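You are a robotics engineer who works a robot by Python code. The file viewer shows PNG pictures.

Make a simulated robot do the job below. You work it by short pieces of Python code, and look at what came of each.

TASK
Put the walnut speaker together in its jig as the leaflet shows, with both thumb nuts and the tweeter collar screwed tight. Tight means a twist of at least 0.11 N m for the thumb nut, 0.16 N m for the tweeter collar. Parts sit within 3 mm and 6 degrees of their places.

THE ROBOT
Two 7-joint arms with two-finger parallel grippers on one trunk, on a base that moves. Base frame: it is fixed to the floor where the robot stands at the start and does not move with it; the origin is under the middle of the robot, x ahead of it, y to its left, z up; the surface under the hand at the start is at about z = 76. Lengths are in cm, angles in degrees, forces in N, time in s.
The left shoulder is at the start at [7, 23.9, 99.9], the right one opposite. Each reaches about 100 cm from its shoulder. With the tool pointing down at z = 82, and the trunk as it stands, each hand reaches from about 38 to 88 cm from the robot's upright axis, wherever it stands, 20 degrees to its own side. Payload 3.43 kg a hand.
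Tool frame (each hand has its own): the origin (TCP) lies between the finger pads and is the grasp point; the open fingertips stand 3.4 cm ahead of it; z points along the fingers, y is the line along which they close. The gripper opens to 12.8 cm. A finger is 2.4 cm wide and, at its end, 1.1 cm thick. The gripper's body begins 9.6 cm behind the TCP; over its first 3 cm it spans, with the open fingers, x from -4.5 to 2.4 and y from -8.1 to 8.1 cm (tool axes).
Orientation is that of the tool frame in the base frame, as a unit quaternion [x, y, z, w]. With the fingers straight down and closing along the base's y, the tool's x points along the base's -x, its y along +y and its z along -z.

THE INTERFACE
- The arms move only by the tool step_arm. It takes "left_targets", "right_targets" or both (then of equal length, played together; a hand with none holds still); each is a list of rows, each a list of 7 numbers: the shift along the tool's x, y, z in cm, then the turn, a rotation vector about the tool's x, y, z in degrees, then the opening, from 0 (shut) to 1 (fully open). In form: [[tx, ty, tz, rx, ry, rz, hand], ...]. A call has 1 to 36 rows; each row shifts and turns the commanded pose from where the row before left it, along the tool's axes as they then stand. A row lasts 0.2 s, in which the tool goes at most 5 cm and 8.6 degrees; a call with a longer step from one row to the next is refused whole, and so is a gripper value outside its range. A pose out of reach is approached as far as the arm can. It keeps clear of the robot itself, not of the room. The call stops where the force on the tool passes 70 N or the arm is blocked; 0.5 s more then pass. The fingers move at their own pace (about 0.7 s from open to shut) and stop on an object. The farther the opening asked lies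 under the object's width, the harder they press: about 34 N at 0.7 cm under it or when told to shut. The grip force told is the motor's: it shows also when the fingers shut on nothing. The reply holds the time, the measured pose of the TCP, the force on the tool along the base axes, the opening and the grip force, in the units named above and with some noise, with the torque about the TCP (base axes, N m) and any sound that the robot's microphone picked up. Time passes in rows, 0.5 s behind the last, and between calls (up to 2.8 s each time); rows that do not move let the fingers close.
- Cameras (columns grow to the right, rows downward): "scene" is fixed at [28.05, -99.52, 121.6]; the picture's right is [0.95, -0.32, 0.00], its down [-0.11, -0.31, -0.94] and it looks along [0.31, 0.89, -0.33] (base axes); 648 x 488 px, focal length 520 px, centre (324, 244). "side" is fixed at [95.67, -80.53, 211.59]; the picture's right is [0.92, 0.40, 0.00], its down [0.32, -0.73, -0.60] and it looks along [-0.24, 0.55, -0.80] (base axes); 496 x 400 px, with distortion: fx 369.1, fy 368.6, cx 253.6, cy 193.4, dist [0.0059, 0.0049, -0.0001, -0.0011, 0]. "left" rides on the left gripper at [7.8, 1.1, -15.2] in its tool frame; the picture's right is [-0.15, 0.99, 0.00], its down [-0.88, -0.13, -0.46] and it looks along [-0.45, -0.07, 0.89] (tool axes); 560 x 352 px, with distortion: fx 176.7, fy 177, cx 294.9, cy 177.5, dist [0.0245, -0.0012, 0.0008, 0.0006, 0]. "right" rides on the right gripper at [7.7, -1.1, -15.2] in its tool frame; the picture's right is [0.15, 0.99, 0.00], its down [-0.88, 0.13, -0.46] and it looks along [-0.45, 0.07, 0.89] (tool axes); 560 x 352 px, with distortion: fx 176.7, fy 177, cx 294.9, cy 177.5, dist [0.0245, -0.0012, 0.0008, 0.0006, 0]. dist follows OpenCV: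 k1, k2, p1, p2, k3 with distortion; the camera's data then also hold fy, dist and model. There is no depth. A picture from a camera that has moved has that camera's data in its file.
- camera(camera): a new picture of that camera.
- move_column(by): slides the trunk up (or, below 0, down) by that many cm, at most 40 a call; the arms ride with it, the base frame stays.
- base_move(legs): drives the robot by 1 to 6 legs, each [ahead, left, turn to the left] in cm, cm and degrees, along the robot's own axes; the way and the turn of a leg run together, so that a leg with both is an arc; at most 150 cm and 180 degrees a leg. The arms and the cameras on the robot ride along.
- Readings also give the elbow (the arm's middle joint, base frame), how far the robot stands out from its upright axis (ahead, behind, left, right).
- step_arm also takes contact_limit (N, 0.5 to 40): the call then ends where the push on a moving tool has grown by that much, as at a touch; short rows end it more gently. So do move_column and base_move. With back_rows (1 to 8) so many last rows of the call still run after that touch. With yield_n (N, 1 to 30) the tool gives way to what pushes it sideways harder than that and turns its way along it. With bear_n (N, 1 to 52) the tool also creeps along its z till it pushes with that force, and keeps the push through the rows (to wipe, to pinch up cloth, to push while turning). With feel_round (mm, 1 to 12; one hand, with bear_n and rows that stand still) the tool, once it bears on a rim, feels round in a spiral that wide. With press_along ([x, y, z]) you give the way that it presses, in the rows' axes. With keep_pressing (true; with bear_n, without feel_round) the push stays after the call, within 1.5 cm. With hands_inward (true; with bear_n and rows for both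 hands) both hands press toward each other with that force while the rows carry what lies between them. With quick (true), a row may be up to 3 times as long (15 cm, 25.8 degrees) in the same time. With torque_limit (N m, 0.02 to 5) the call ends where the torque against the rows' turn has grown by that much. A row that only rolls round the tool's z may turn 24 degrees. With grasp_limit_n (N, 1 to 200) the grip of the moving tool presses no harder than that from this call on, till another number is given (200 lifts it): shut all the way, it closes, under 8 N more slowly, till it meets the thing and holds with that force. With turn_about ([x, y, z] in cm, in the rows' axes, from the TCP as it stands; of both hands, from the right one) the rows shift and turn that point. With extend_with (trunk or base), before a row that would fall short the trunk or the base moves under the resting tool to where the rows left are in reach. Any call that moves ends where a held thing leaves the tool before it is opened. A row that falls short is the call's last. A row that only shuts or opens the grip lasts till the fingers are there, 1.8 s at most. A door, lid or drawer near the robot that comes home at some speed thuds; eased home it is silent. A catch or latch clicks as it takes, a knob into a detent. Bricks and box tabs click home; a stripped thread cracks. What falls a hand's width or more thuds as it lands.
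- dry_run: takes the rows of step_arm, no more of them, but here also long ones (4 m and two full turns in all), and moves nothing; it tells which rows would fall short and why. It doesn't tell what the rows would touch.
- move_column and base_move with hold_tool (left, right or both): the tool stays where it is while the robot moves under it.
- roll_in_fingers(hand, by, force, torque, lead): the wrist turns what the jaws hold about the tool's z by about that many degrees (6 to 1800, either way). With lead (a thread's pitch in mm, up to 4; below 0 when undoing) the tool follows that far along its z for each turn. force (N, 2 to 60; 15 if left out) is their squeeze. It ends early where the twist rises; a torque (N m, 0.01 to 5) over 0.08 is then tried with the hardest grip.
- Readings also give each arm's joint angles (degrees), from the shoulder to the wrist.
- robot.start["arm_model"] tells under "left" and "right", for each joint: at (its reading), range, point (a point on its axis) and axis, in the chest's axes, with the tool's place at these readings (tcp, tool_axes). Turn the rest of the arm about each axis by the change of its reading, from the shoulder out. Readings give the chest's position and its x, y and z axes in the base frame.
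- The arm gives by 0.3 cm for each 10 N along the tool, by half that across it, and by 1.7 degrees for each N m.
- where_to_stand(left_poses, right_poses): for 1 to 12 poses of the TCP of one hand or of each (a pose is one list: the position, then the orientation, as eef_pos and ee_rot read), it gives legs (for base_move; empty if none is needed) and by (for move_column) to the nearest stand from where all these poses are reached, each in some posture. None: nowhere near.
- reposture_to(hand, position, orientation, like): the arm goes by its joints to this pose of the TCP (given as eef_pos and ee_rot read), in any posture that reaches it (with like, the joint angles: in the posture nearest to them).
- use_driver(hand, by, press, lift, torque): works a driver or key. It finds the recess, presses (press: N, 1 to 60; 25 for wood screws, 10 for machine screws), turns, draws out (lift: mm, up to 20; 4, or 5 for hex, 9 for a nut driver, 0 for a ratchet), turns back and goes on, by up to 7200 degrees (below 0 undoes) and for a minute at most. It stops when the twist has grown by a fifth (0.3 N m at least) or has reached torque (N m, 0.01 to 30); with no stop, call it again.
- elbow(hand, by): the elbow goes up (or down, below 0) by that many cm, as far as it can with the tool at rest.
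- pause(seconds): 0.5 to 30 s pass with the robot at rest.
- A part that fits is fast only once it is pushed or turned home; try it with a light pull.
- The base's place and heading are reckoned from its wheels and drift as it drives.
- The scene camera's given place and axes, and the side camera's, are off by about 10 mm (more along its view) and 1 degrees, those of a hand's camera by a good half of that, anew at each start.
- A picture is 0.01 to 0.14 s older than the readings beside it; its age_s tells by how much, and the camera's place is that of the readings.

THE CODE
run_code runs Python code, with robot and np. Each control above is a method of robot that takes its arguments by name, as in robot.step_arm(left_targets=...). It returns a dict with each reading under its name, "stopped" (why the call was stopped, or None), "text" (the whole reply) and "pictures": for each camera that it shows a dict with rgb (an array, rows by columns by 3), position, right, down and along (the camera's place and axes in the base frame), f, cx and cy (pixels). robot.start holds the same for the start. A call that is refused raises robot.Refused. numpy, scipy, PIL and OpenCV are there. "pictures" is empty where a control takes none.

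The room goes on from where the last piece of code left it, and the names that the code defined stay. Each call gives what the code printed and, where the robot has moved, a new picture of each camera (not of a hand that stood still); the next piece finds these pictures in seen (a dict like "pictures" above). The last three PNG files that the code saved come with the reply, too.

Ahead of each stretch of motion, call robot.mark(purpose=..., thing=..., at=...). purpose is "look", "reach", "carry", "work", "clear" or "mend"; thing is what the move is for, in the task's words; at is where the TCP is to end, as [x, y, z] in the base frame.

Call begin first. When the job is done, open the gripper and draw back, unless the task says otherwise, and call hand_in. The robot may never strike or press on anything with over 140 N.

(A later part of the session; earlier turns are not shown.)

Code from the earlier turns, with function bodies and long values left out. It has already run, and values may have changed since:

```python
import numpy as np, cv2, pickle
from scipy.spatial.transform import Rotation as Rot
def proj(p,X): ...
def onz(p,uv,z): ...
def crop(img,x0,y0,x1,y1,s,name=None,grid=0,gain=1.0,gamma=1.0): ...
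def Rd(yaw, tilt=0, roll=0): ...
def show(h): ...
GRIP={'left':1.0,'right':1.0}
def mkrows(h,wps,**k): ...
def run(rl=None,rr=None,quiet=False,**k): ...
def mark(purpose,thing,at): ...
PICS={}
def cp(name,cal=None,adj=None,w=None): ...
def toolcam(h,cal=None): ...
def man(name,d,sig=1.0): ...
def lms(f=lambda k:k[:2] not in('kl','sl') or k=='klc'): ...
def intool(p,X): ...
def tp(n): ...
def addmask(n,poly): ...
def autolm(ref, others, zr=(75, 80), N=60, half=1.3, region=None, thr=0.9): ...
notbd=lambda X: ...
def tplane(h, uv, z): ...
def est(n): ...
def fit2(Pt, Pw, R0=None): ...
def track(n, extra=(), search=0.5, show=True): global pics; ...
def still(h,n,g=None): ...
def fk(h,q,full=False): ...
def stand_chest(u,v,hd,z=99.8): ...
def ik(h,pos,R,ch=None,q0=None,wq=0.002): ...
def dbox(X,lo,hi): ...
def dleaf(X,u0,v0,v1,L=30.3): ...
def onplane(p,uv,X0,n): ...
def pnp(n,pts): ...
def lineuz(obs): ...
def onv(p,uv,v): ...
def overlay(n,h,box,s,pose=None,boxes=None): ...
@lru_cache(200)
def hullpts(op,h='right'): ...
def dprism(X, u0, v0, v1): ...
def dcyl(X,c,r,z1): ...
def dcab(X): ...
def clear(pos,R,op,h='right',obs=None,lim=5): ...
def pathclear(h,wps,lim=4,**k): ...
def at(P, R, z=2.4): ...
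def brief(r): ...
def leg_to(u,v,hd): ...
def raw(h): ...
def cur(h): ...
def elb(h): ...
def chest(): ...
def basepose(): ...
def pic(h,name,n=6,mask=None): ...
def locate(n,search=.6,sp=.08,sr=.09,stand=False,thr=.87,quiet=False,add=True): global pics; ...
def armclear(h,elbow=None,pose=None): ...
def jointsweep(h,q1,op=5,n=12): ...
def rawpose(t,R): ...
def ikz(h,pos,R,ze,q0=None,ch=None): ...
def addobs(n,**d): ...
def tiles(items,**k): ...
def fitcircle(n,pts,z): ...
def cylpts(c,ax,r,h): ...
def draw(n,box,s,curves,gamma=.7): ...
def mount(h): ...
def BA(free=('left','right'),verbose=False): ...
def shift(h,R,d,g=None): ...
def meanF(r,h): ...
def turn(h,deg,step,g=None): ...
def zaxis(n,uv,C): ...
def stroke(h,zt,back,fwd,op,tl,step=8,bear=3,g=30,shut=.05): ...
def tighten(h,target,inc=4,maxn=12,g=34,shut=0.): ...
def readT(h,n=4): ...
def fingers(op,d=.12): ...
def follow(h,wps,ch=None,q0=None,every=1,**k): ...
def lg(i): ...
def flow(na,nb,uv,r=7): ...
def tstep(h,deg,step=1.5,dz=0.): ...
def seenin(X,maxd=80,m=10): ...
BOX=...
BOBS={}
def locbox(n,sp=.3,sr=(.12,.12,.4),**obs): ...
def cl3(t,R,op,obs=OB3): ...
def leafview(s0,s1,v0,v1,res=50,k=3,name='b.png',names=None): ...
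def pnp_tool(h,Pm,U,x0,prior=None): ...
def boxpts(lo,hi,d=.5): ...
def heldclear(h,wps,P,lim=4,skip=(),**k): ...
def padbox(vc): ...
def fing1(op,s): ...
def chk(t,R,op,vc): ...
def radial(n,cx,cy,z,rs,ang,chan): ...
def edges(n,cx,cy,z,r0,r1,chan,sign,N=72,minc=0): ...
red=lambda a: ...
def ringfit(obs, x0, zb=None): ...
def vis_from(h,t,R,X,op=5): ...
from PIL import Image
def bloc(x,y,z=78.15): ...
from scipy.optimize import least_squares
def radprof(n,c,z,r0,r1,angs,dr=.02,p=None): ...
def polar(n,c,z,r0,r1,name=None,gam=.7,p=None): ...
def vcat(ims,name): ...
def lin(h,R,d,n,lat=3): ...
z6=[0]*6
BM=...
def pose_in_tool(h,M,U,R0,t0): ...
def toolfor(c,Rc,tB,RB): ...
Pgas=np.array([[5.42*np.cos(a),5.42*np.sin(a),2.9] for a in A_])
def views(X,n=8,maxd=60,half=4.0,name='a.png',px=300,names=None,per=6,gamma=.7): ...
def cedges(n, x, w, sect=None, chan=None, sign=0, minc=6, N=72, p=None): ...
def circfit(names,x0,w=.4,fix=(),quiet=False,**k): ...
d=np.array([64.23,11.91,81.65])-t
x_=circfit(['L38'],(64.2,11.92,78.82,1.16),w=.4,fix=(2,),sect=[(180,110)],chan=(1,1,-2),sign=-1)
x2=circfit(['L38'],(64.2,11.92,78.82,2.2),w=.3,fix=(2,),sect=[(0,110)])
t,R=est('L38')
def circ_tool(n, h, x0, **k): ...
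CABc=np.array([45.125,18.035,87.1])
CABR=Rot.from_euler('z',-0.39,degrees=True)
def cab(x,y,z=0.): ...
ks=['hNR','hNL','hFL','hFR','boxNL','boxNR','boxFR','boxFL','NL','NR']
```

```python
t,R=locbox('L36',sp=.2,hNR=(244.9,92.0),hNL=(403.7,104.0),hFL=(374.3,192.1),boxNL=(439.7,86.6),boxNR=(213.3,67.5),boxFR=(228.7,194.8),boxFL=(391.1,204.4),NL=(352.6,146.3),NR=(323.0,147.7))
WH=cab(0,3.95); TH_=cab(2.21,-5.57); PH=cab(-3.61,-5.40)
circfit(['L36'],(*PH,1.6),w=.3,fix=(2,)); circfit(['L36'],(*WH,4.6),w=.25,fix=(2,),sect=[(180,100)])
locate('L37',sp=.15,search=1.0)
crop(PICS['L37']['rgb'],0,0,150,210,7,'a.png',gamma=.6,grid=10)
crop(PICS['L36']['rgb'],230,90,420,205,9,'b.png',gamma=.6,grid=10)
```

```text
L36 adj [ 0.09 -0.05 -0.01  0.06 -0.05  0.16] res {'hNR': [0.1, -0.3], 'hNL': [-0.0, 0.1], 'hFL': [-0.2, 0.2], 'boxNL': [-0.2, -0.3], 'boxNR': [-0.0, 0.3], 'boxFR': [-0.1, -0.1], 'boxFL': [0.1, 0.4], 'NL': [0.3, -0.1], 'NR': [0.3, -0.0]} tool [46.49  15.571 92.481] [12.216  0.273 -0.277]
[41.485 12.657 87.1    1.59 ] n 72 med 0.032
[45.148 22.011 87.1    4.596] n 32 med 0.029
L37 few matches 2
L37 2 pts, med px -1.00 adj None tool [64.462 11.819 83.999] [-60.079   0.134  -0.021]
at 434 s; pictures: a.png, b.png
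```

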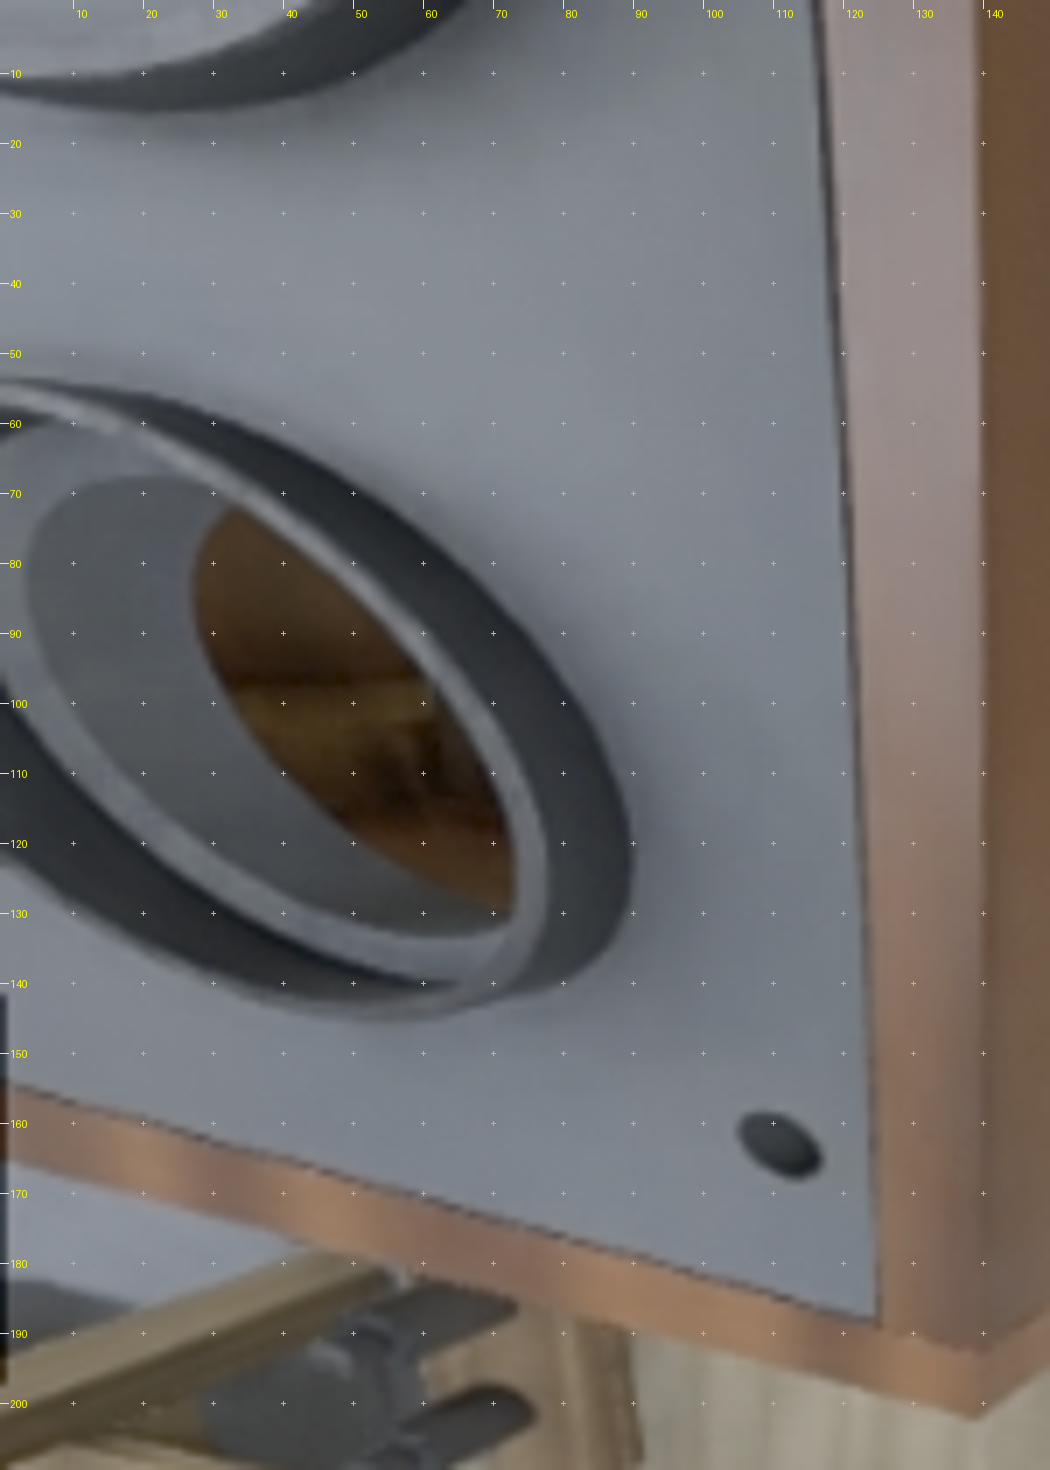

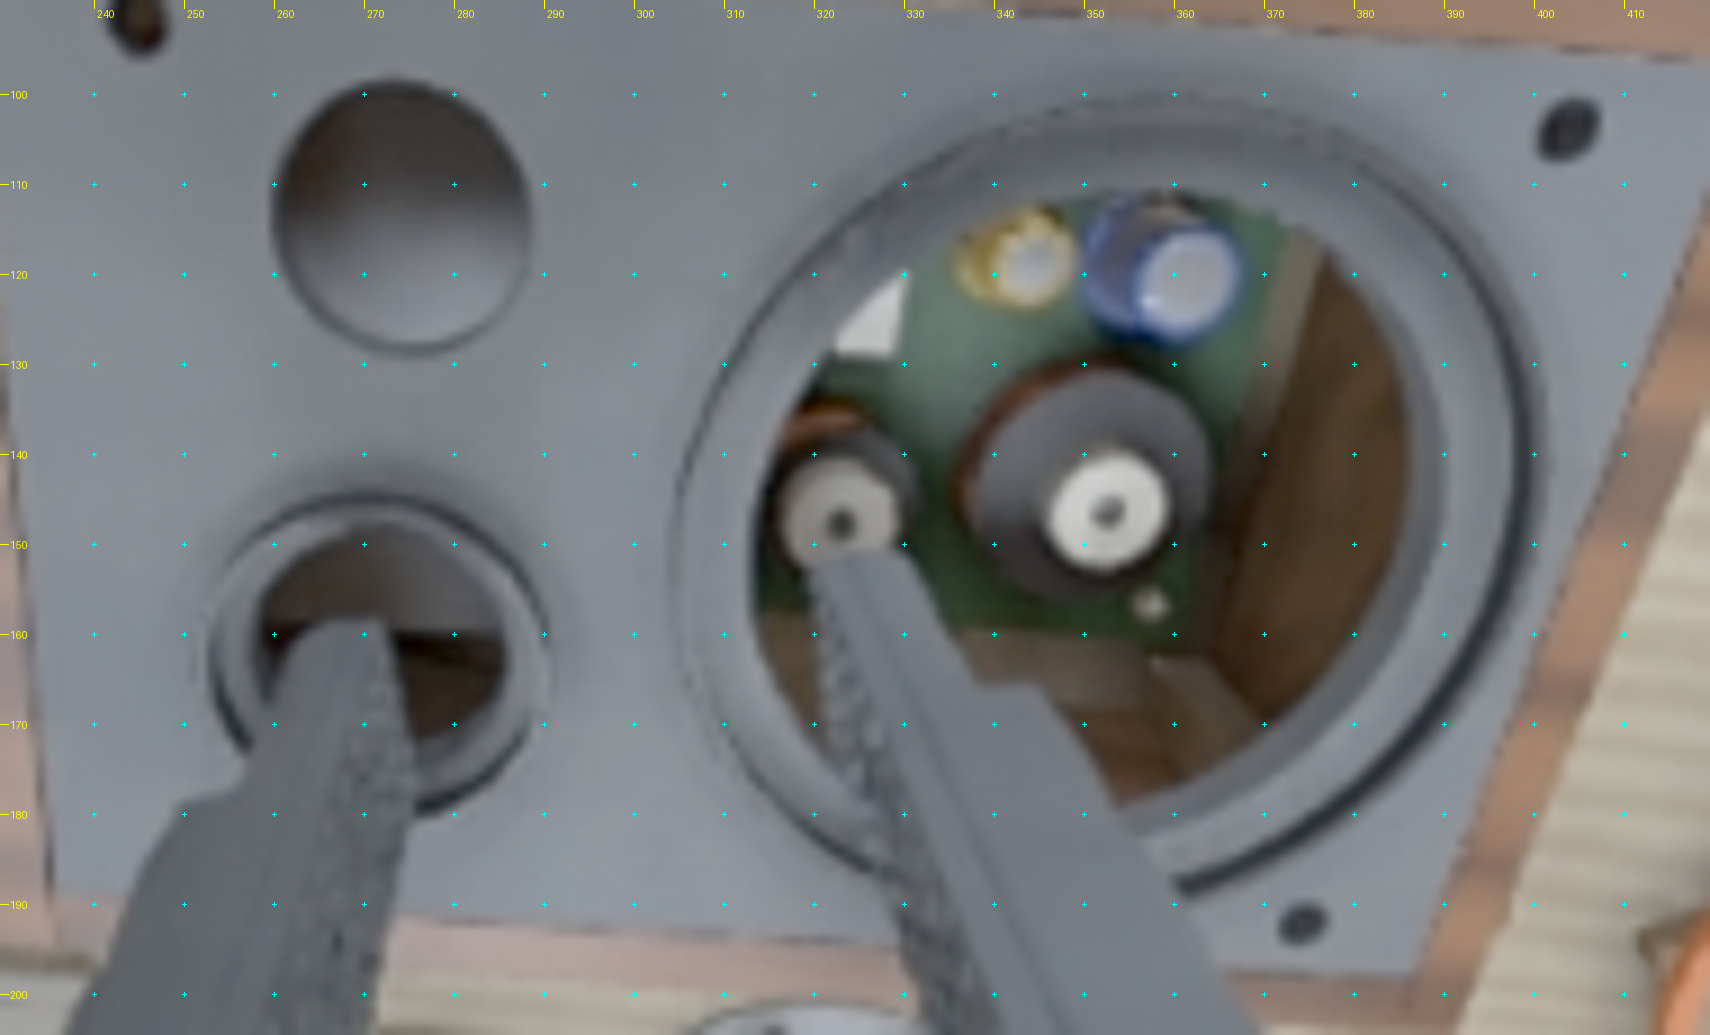

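```python
from PIL import ImageDraw
def overlay(n,box,s,circles=(),points=(),name=None,gamma=.6,p=None):
    p=p or cp(n); x0,y0,x1,y1=box
    a=p['rgb'].astype(np.float32); M=np.array([[s,0,-x0*s],[0,s,-y0*s]],float)
    a=cv2.warpAffine(a,M,(int((x1-x0)*s),int((y1-y0)*s)),flags=cv2.INTER_CUBIC)
    im=Image.fromarray((np.clip(a/255,0,1)**gamma*255).astype(np.uint8)); d=ImageDraw.Draw(im)
    cols=[(255,0,255),(0,255,255),(255,255,0),(0,255,0),(255,80,0),(255,255,255)]
    for i,c in enumerate(circles):
        A=np.radians(np.arange(0,360,6)); uv=proj(p,np.c_[c[0]+c[3]*np.cos(A),c[1]+c[3]*np.sin(A),np.full(len(A),c[2])])
        for q in uv:
            if np.isfinite(q).all(): X_,Y_=(q[0]-x0)*s,(q[1]-y0)*s; d.ellipse([X_-1,Y_-1,X_+1,Y_+1],fill=cols[i%6])
    for P_ in points:
        q=proj(p,np.array(P_,float)); X_,Y_=(q[0]-x0)*s,(q[1]-y0)*s; d.ellipse([X_-3,Y_-3,X_+3,Y_+3],outline=(255,0,0))
    if name: im.save(name)
    return im
locbox('L37',sp=.15,sr=(.1,.1,.1),hFR=(111,163),boxFR=(139.2,202.3),boxFRi=(125.5,189.2))
def rings(c,rh,ri,ro,hh): return [(c[0],c[1],87.1,rh),(c[0],c[1],87.1,ri),(c[0],c[1],87.1+hh,ri),(c[0],c[1],87.1+hh,ro),(c[0],c[1],87.1,ro),(c[0],c[1],86.0,rh)]
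overlay('L37',(0,0,150,170),8,rings(TH_,1.83,2.27,2.48,.7)+rings(WH,4.6,5.5,5.72,.7),name='a.png')
overlay('L36',(240,90,420,205),10,rings(TH_,1.83,2.27,2.48,.7)+rings(WH,4.6,5.5,5.72,.7),name='b.png')
```

```text
L37 adj [-0.08  0.02 -0.03 -0.    0.   -0.02] res {'hFR': [0.3, 0.3], 'boxFR': [0.2, 0.3], 'boxFRi': [-0.7, -0.8]} tool [64.376 11.833 83.972] [-60.096   0.135  -0.024]
at 434 s; pictures: a.png, b.png
```

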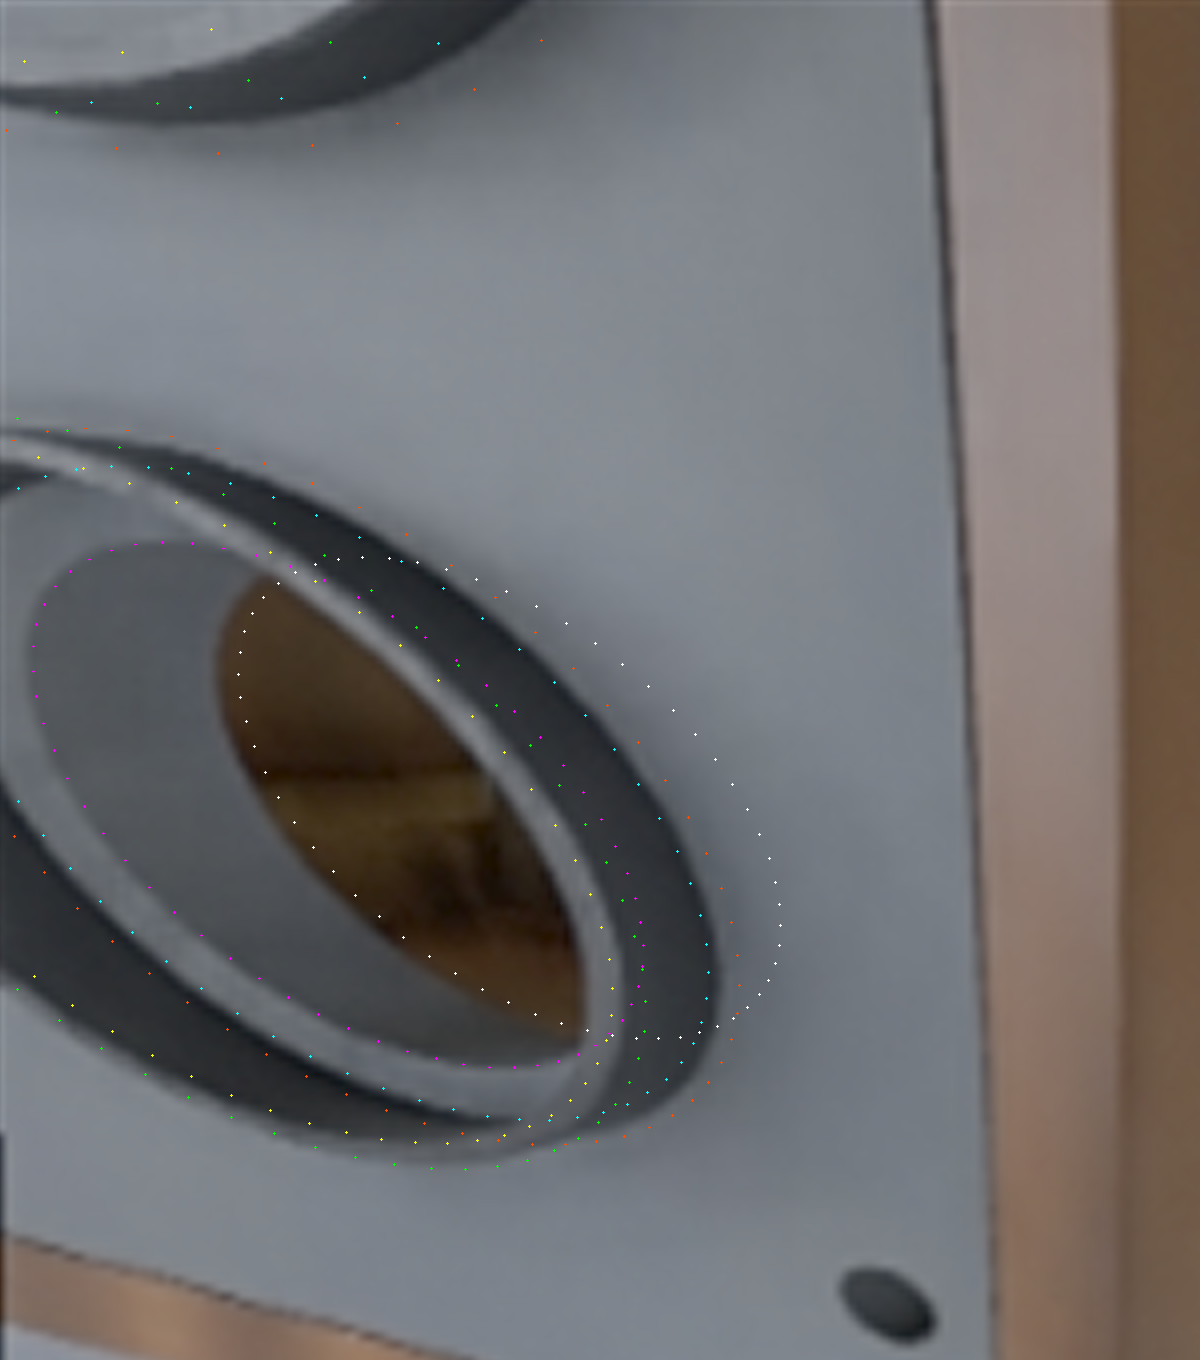

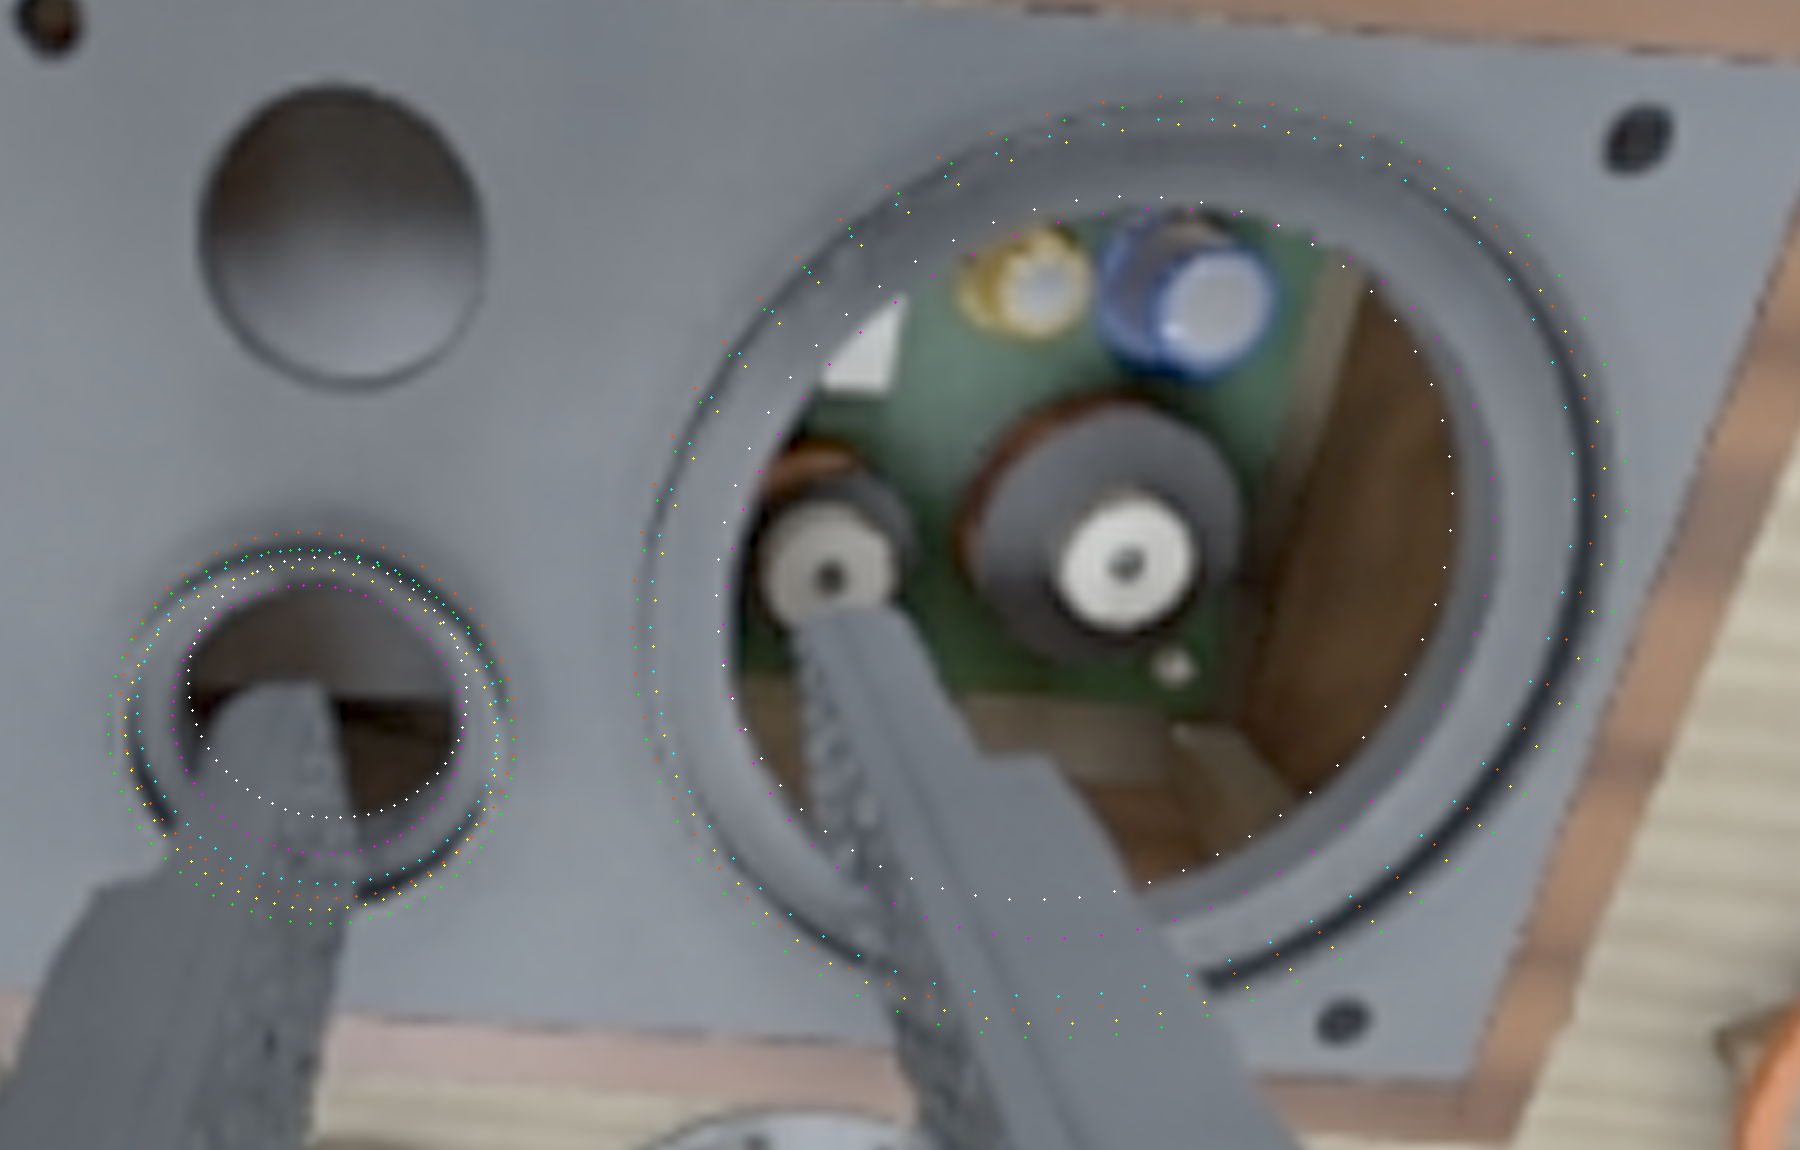

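```python
WH=np.array([45.148,22.0,87.1]); PH=np.array([41.485,12.655,87.1]); TH_=cab(2.2,-5.57)
def poses_of(h,rows):
    t,R=cur(h); out=[]
    for r_w in rows:
        t=t+R.apply(r_w[:3]); R=R*Rot.from_rotvec(r_w[3:6],degrees=True); out.append((t,R))
    return out
def armgap(rl,rr):
    PL=poses_of('left',rl); PR=poses_of('right',rr); n=max(len(PL),len(PR)); PL+=[PL[-1]]*(n-len(PL)); PR+=[PR[-1]]*(n-len(PR))
    hp=np.array([[x,y,z] for x in(-4.5,2.4) for y in(-8.1,0,8.1) for z in(-9.6,-14)]+[[0,y,z] for y in(-4,4) for z in(3.4,-3)]+[[10.5,0,-15],[12,0,-20]]+[[x,y,-24] for x in(-5,5) for y in(-5,5)])
    D=[np.linalg.norm((a[1].apply(hp)+a[0])[:,None]-(b[1].apply(hp)+b[0])[None],axis=2).min() for a,b in zip(PL,PR)]
    return np.round(min(D),1),int(np.argmin(D)),n
t,R=cur('left'); t2,R2=cur('right')
wl=[(t+[0,0,3],R,None),(t+[-0.5,1.5,11],R,None),(np.array([58,28,96.]),Rd(-40),None),(np.array([50,52,96.]),Rd(-10),None)]
Rga=Rd(0); Tga=WH+[0,0,4.3]-Rga.apply([0.1,0.01,0])
wr=[(np.array([49,6,97.]),Rd(-5),None),(Tga+[0,-1,3],Rga,None),(Tga,Rga,None)]
Ptwe=boxpts([-2.3,-2.2,2.7],[2.1,2.2,5.6],.7)
print(pathclear('left',wl,rad=4),heldclear('left',wl,Ptwe,rad=4),pathclear('right',wr,rad=4),heldclear('right',wr,Pgas,rad=4))
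rl=mkrows('left',wl,rad=4); rr=still('right',8)+mkrows('right',wr,rad=4)
print(len(rl),len(rr),armgap(rl,rr)); follow('right',wr,rad=4,every=4)
```

```text
{'table': (2.8, 'finger', [64.0, 12.0, 82.0]), 'leafS': (2.3, 'bump', [64.0, 12.0, 82.0])} {'table': (0.6, [64.0, 12.0, 82.0]), 'leafS': (2.1, [64.0, 12.0, 83.0]), 'cab': (3.7, [58.0, 30.0, 96.0])} {'cab': (2.0, 'finger', [45.0, 22.0, 91.0])} {'cab': (1.7, [45.0, 22.0, 91.0])}
14 20 (np.float64(13.1), 2, 20)
0 [ 55. -14.  98.] [ 82.  40. -91. 131. -99.  90. -67.] e0.0 [ 56. -48. 122.] {}
4 [51.  1. 97.] [ 81.  18. -92. 123. -99.  91. -59.] e0.0 [ 61. -31. 121.] {}
8 [47. 15. 95.] [  80.   -3.  -93.  106. -101.   91.  -60.] e0.0 [ 60. -16. 119.] {}
11 [45. 22. 91.] [  76.  -12.  -96.   94. -104.   88.  -65.] e0.0 [ 57. -10. 117.] {}
at 434 s; pictures: none, as the robot has not moved
```

```python
mark('carry','gasket',Tga-[0,0,1.4])
r=run(rl=rl,rr=rr)
pic('left','L40'); pic('right','R77'); locate('R77',sp=.12)
circ_tool('L40','left',(0,0,2.75,1.18),sect=[(180,110)],chan=(1,1,-2),sign=-1)
G_=circ_tool('R77','right',(0.1,0,2.5,5.42),chan=(1,-.5,-.5),sign=-1,w=.3)
tiles([('R77',proj(cp('R77'),BOX[k])) for k in ks],s=14,r=9,per=5,name='a.png')
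```

```text
>> None ["left joints allow a turn about the tool's z of: [180.0, -150.0]", "right joints allow a turn about the tool's z of: [250.0, -110.0]"]
left p [49.97 51.95 96.01] ytr [-9.75  0.33 -0.15] open 4.26 gf 20.1 F [-0.3  0.6 -1.8] T [-0.02 -0.    0.01] q [72.5, 77.8, -81.2, 110.5, 83.4, -83.2, 15.0] elb [ 18.  63. 124.]
right p [45.14 21.82 91.55] ytr [ 0.09 -0.02 -0.11] open 6.93 gf 0.0 F [-0.4 -0.6  0.4] T [ 0.   -0.04 -0.02] q [76.4, -11.3, -95.8, 95.7, -103.7, 88.2, -64.2] elb [ 57. -10. 117.]
R77 40 pts, med px 0.37 adj [-0.181  0.066  0.015  0.003  0.026 -0.018] tool [45.243 21.827 91.634] [ 0.225 -0.006 -0.022] 
L40 tool circle [-0.125 -0.005  2.75   1.184] n 44 med 0.009
R77 tool circle [0.118 0.005 2.5   5.425] n 45 med 0.01
at 439 s; pictures: scene, right, left, side, a.png
```

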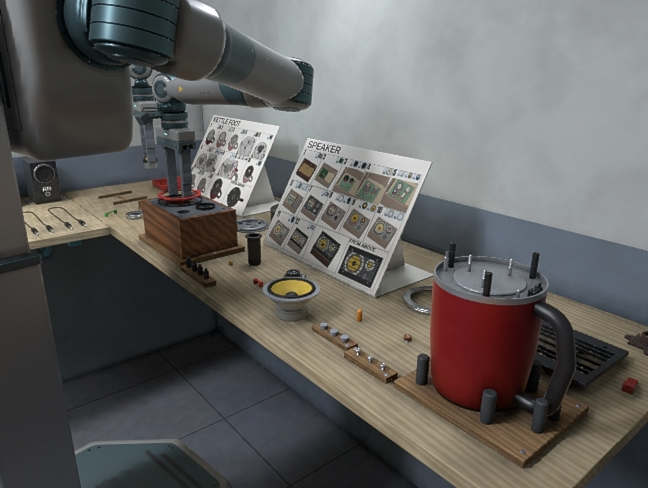

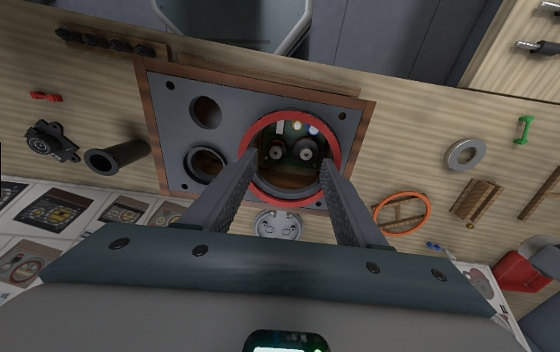

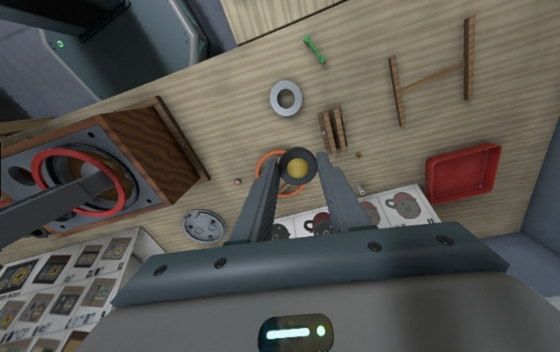

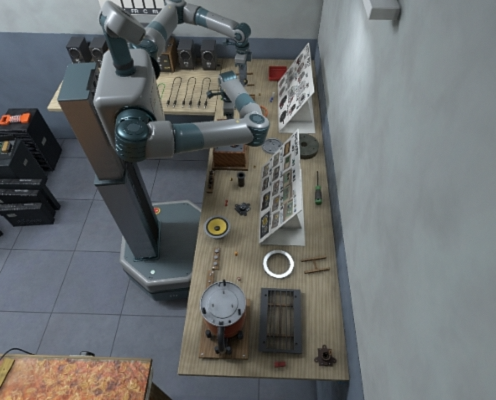

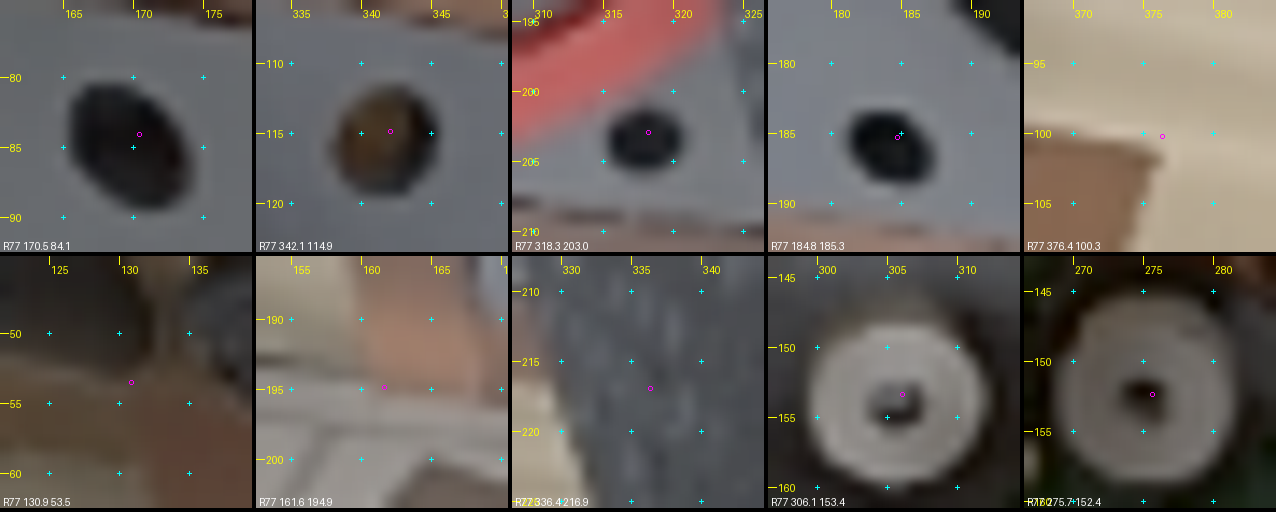

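```python
BOX['PH']=PH.copy()
def holepix(n,k,r=0.4,w=.3):
    p=cp(n); x=np.array([*BOX[k],r]); 
    for it in range(3):
        e=cedges(n,x,w if it==0 else .18,chan=(.33,.33,.33),sign=1,minc=4,N=36,p=p)
        if len(e)<20: return None
        Pq=np.array([onz(p,uv,x[2]) for uv in e])[:,:2]
        s=least_squares(lambda y:np.linalg.norm(Pq-y[:2],axis=1)-y[2],[x[0],x[1],x[3]],loss='soft_l1',f_scale=.03); x[[0,1,3]]=s.x
    if np.median(abs(s.fun))>.035: return None
    return tuple(proj(p,x[:3]).round(2)),round(x[3],2)
def loccab(n,keys=('hNR','hNL','hFL','hFR','PH'),sp=.25,**extra):
    o={}
    for k in keys:
        q=holepix(n,k,r=1.59 if k=='PH' else .4)
        if q: o[k]=q[0]; print(k,q[1],end='; ')
    BOBS[n]={}; o.update(extra); return locbox(n,sp=sp,**o)
t,R=loccab('R77',NL=(305.8,153.9),NR=(275.2,152.9),boxNL=(376.5,101.3))
print('gasket centre',t+R.apply(G_[:3]),'target',WH)
```

```text
hNR 0.39; hNL 0.39; PH 1.63; R77 adj [-0.28  0.07 -0.07  0.03 -0.01 -0.02] res {'hNR': [0.1, -0.0], 'hNL': [0.1, 0.1], 'PH': [-0.1, -0.2], 'NL': [0.1, 0.2], 'NR': [0.2, 0.1], 'boxNL': [-0.2, -0.1]} tool [45.158 21.842 91.556] [0.218 0.031 0.005]
gasket centre [45.041 21.846 89.056] target [45.148 22.    87.1  ]
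at 439 s; pictures: none, as the robot has not moved
```

```python
R=cur('right')[1]
r=run(rr=lin('right',R,[0.10,0.14,-0.55],2,lat=2),quiet=True); show('right')
pic('right','R78'); locate('R78',sp=.12)
def holepix(n,k,r=0.4,w=.3):
    p=dict(cp(n)); p.pop('mask',None); x=np.array([*BOX[k],r]); 
    for it in range(3):
        e=cedges(n,x,w if it==0 else .2,chan=(.33,.33,.33),sign=1,minc=3,N=36,p=p)
        if len(e)<24: return None
        Pq=np.array([onz(p,uv,x[2]) for uv in e])[:,:2]
        s=least_squares(lambda y:np.linalg.norm(Pq-y[:2],axis=1)-y[2],[x[0],x[1],x[3]],loss='soft_l1',f_scale=.03); x[[0,1,3]]=s.x
    if np.median(abs(s.fun))>.035 or abs(x[3]-r)>.09: return None
    return tuple(proj(p,x[:3]).round(2)),round(x[3],2)
t,R=loccab('R78'); print('gasket centre',t+R.apply(G_[:3]),'target',WH)
overlay('R78',(215,95,365,220),10,rings(WH,4.6,5.48,5.65,.75)[:5],name='a.png')
```

```text
right p [45.04 22.15 90.97] ytr [ 0.09 -0.02 -0.11] open 6.93 gf 0.1 F [0.  0.1 0. ] T [-0.01 -0.03 -0.04] q [75.9, -11.6, -96.3, 94.9, -104.1, 87.8, -64.5] elb [ 57. -10. 117.]
R78 39 pts, med px 0.35 adj [-0.1   -0.01  -0.004  0.001 -0.053 -0.051] tool [45.207 22.124 91.032] [ 0.239 -0.02  -0.095] 
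hNR 0.38; hNL 0.39; hFL 0.37; hFR 0.37; PH 1.63; R78 adj [-0.16 -0.01 -0.07  0.01  0.   -0.08] res {'hNR': [0.1, -0.0], 'hNL': [-0.1, 0.0], 'hFL': [0.0, 0.1], 'hFR': [0.1, 0.1], 'PH': [-0.1, -0.2]} tool [45.133 22.121 90.962] [ 0.208 -0.076 -0.083]
gasket centre [45.012 22.121 88.463] target [45.148 22.    87.1  ]
at 439 s; pictures: scene, right, side, a.png
```

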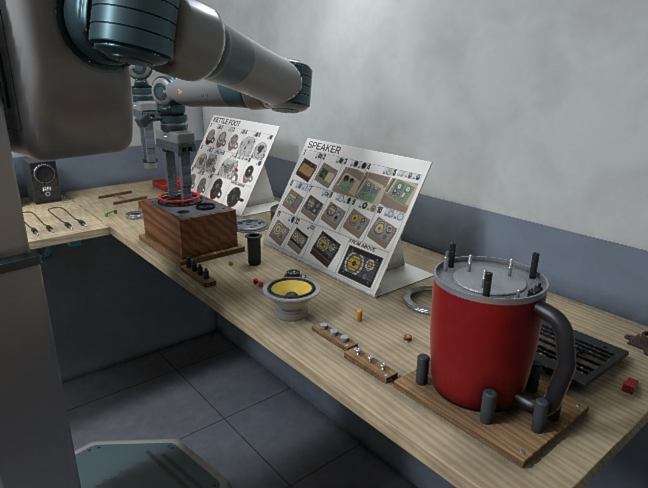

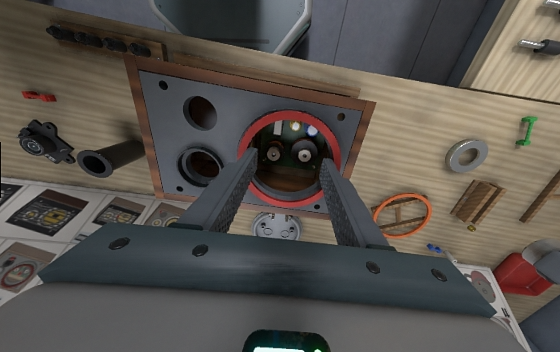

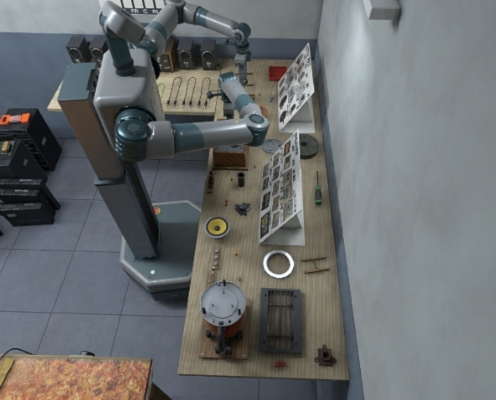

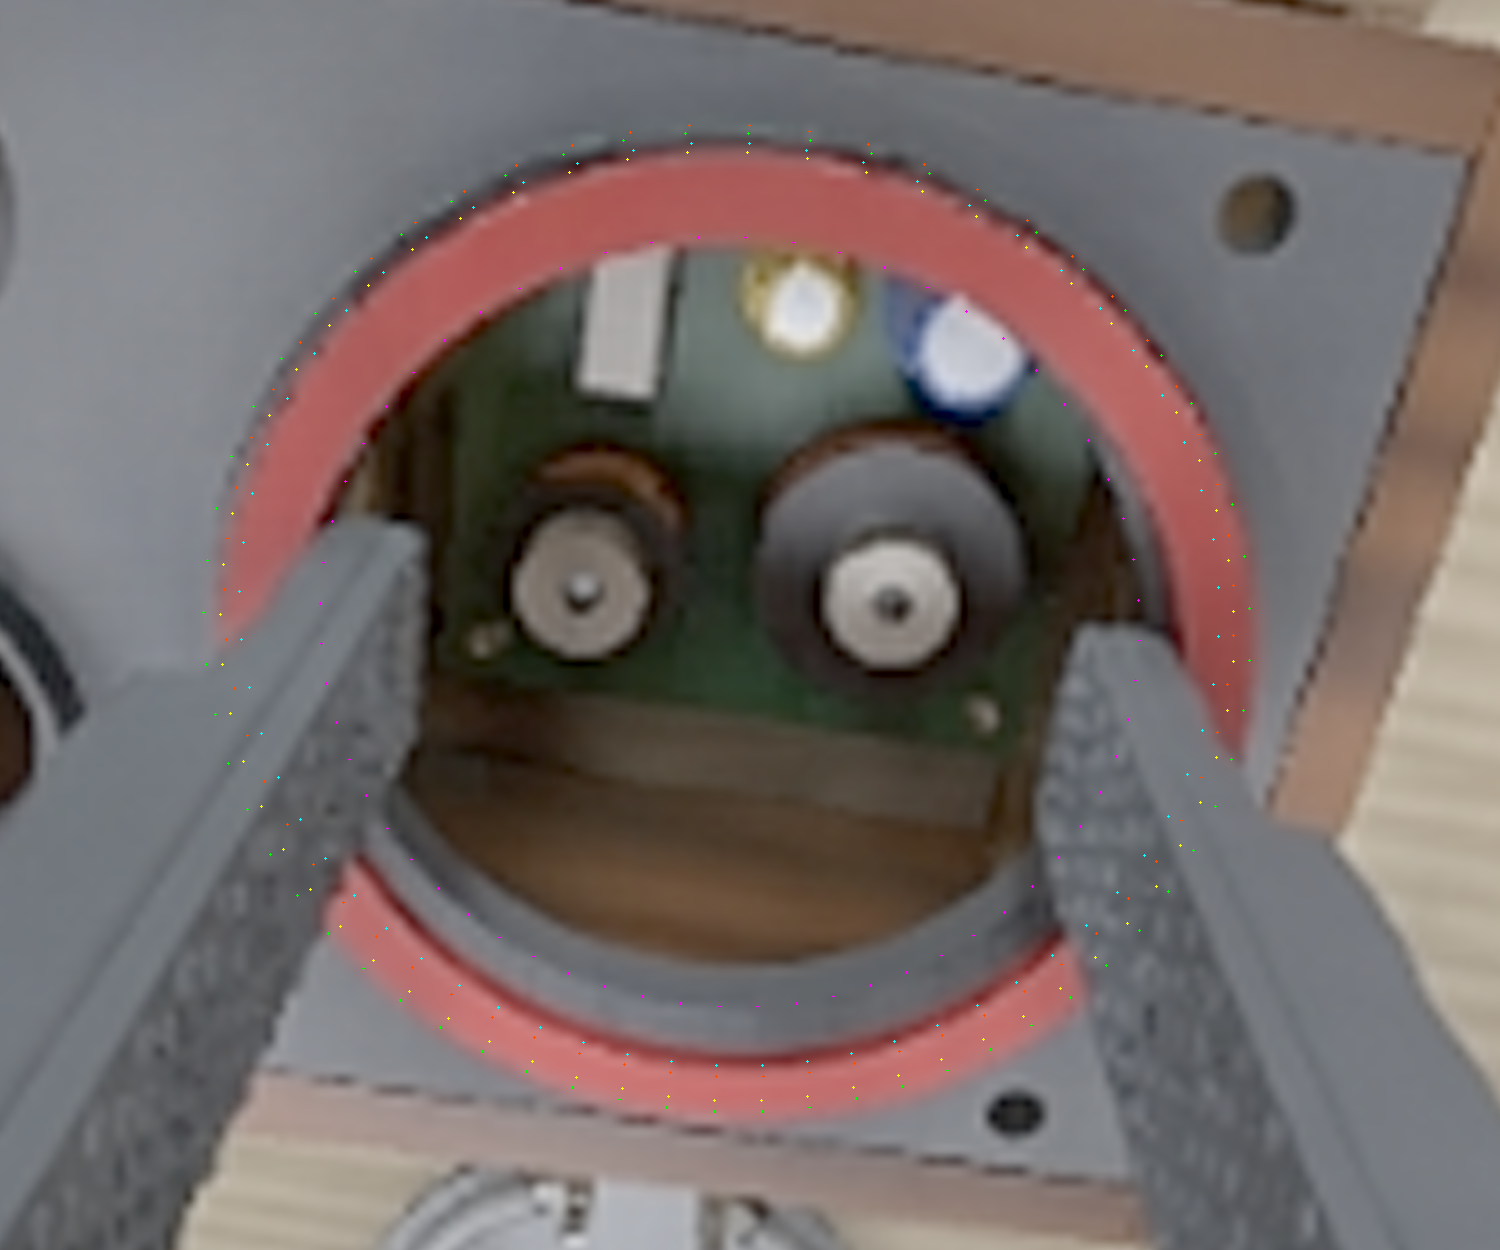

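```python
R=cur('right')[1]
r=run(rr=lin('right',R,[0.09,-0.08,-0.15],1,lat=1),quiet=True); show('right')
pic('right','R79'); locate('R79',sp=.12)
t,R=loccab('R79'); print('gasket centre',t+R.apply(G_[:3]),'target',WH)
```

```text
right p [45.13 22.15 90.93] ytr [ 0.09 -0.02 -0.11] open 6.93 gf 0.0 F [ 0.  -0.2  0. ] T [ 0.02 -0.01 -0.02] q [75.9, -11.6, -96.4, 94.8, -104.2, 87.7, -64.6] elb [ 57. -10. 117.]
R79 38 pts, med px 0.36 adj [-0.094 -0.076  0.052 -0.07  -0.016  0.115] tool [45.276 22.096 90.941] [ 0.223  0.006 -0.065] 
hNR 0.38; hNL 0.38; hFL 0.37; hFR 0.37; PH 1.63; R79 adj [-0.16 -0.09 -0.01 -0.01  0.    0.09] res {'hNR': [0.1, -0.0], 'hNL': [-0.0, -0.0], 'hFL': [-0.0, 0.0], 'hFR': [0.1, 0.1], 'PH': [-0.1, -0.1]} tool [45.205 22.096 90.876] [ 0.203 -0.012 -0.   ]
gasket centre [45.087 22.1   88.376] target [45.148 22.    87.1  ]
at 440 s; pictures: scene, side
```

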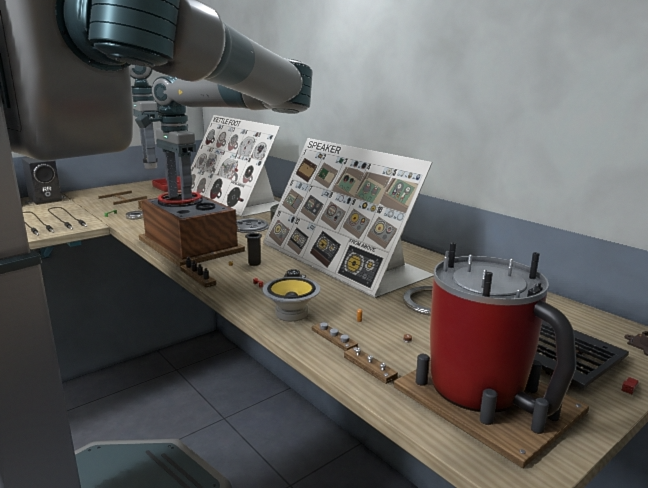

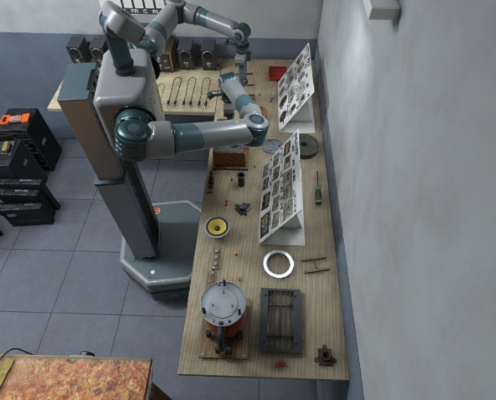

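```python
R=cur('right')[1]; mark('work','gasket',Tga-[0,0,1.4])
r=run(rr=[shift('right',R,np.array([0.03,-0.08,0]))]+still('right',5),bear_n=4)
pic('right','R80'); locate('R80',sp=.12)
t,R=loccab('R80'); G2=circ_tool('R80','right',(0.1,0,2.5,5.42),chan=(1,-.5,-.5),sign=-1,w=.3); print('gasket centre',t+R.apply(G2[:3]),'target',WH)
overlay('R80',(215,95,365,220),10,rings(WH,4.6,5.48,5.65,.75)[2:4],name='a.png')
```

```text
>> None ["right joints allow a turn about the tool's z of: [250.0, -110.0]"]
right p [45.27 22.08 90.41] ytr [ 0.09 -0.    0.  ] open 6.93 gf 0.1 F [-0.4 -0.8  4. ] T [ 0.03 -0.04 -0.01] q [75.5, -11.4, -96.8, 94.7, -104.7, 87.3, -64.7] elb [ 57. -10. 117.]
R80 37 pts, med px 0.38 adj [ 0.     0.013 -0.031  0.004  0.016  0.012] tool [45.333 21.971 90.455] [ 0.197  0.118 -0.02 ] 
hNR 0.39; hNL 0.39; hFL 0.37; hFR 0.38; PH 1.63; R80 adj [-0.07  0.   -0.1   0.03 -0.   -0.02] res {'hNR': [0.1, -0.0], 'hNL': [-0.1, -0.0], 'hFL': [0.0, 0.2], 'hFR': [0.1, 0.0], 'PH': [-0.1, -0.2]} tool [45.268 21.962 90.389] [0.162 0.136 0.003]
R80 tool circle [0.113 0.011 2.5   5.431] n 46 med 0.01
gasket centre [45.161 21.974 87.889] target [45.148 22.    87.1  ]
at 441 s; pictures: scene, right, side, a.png
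```

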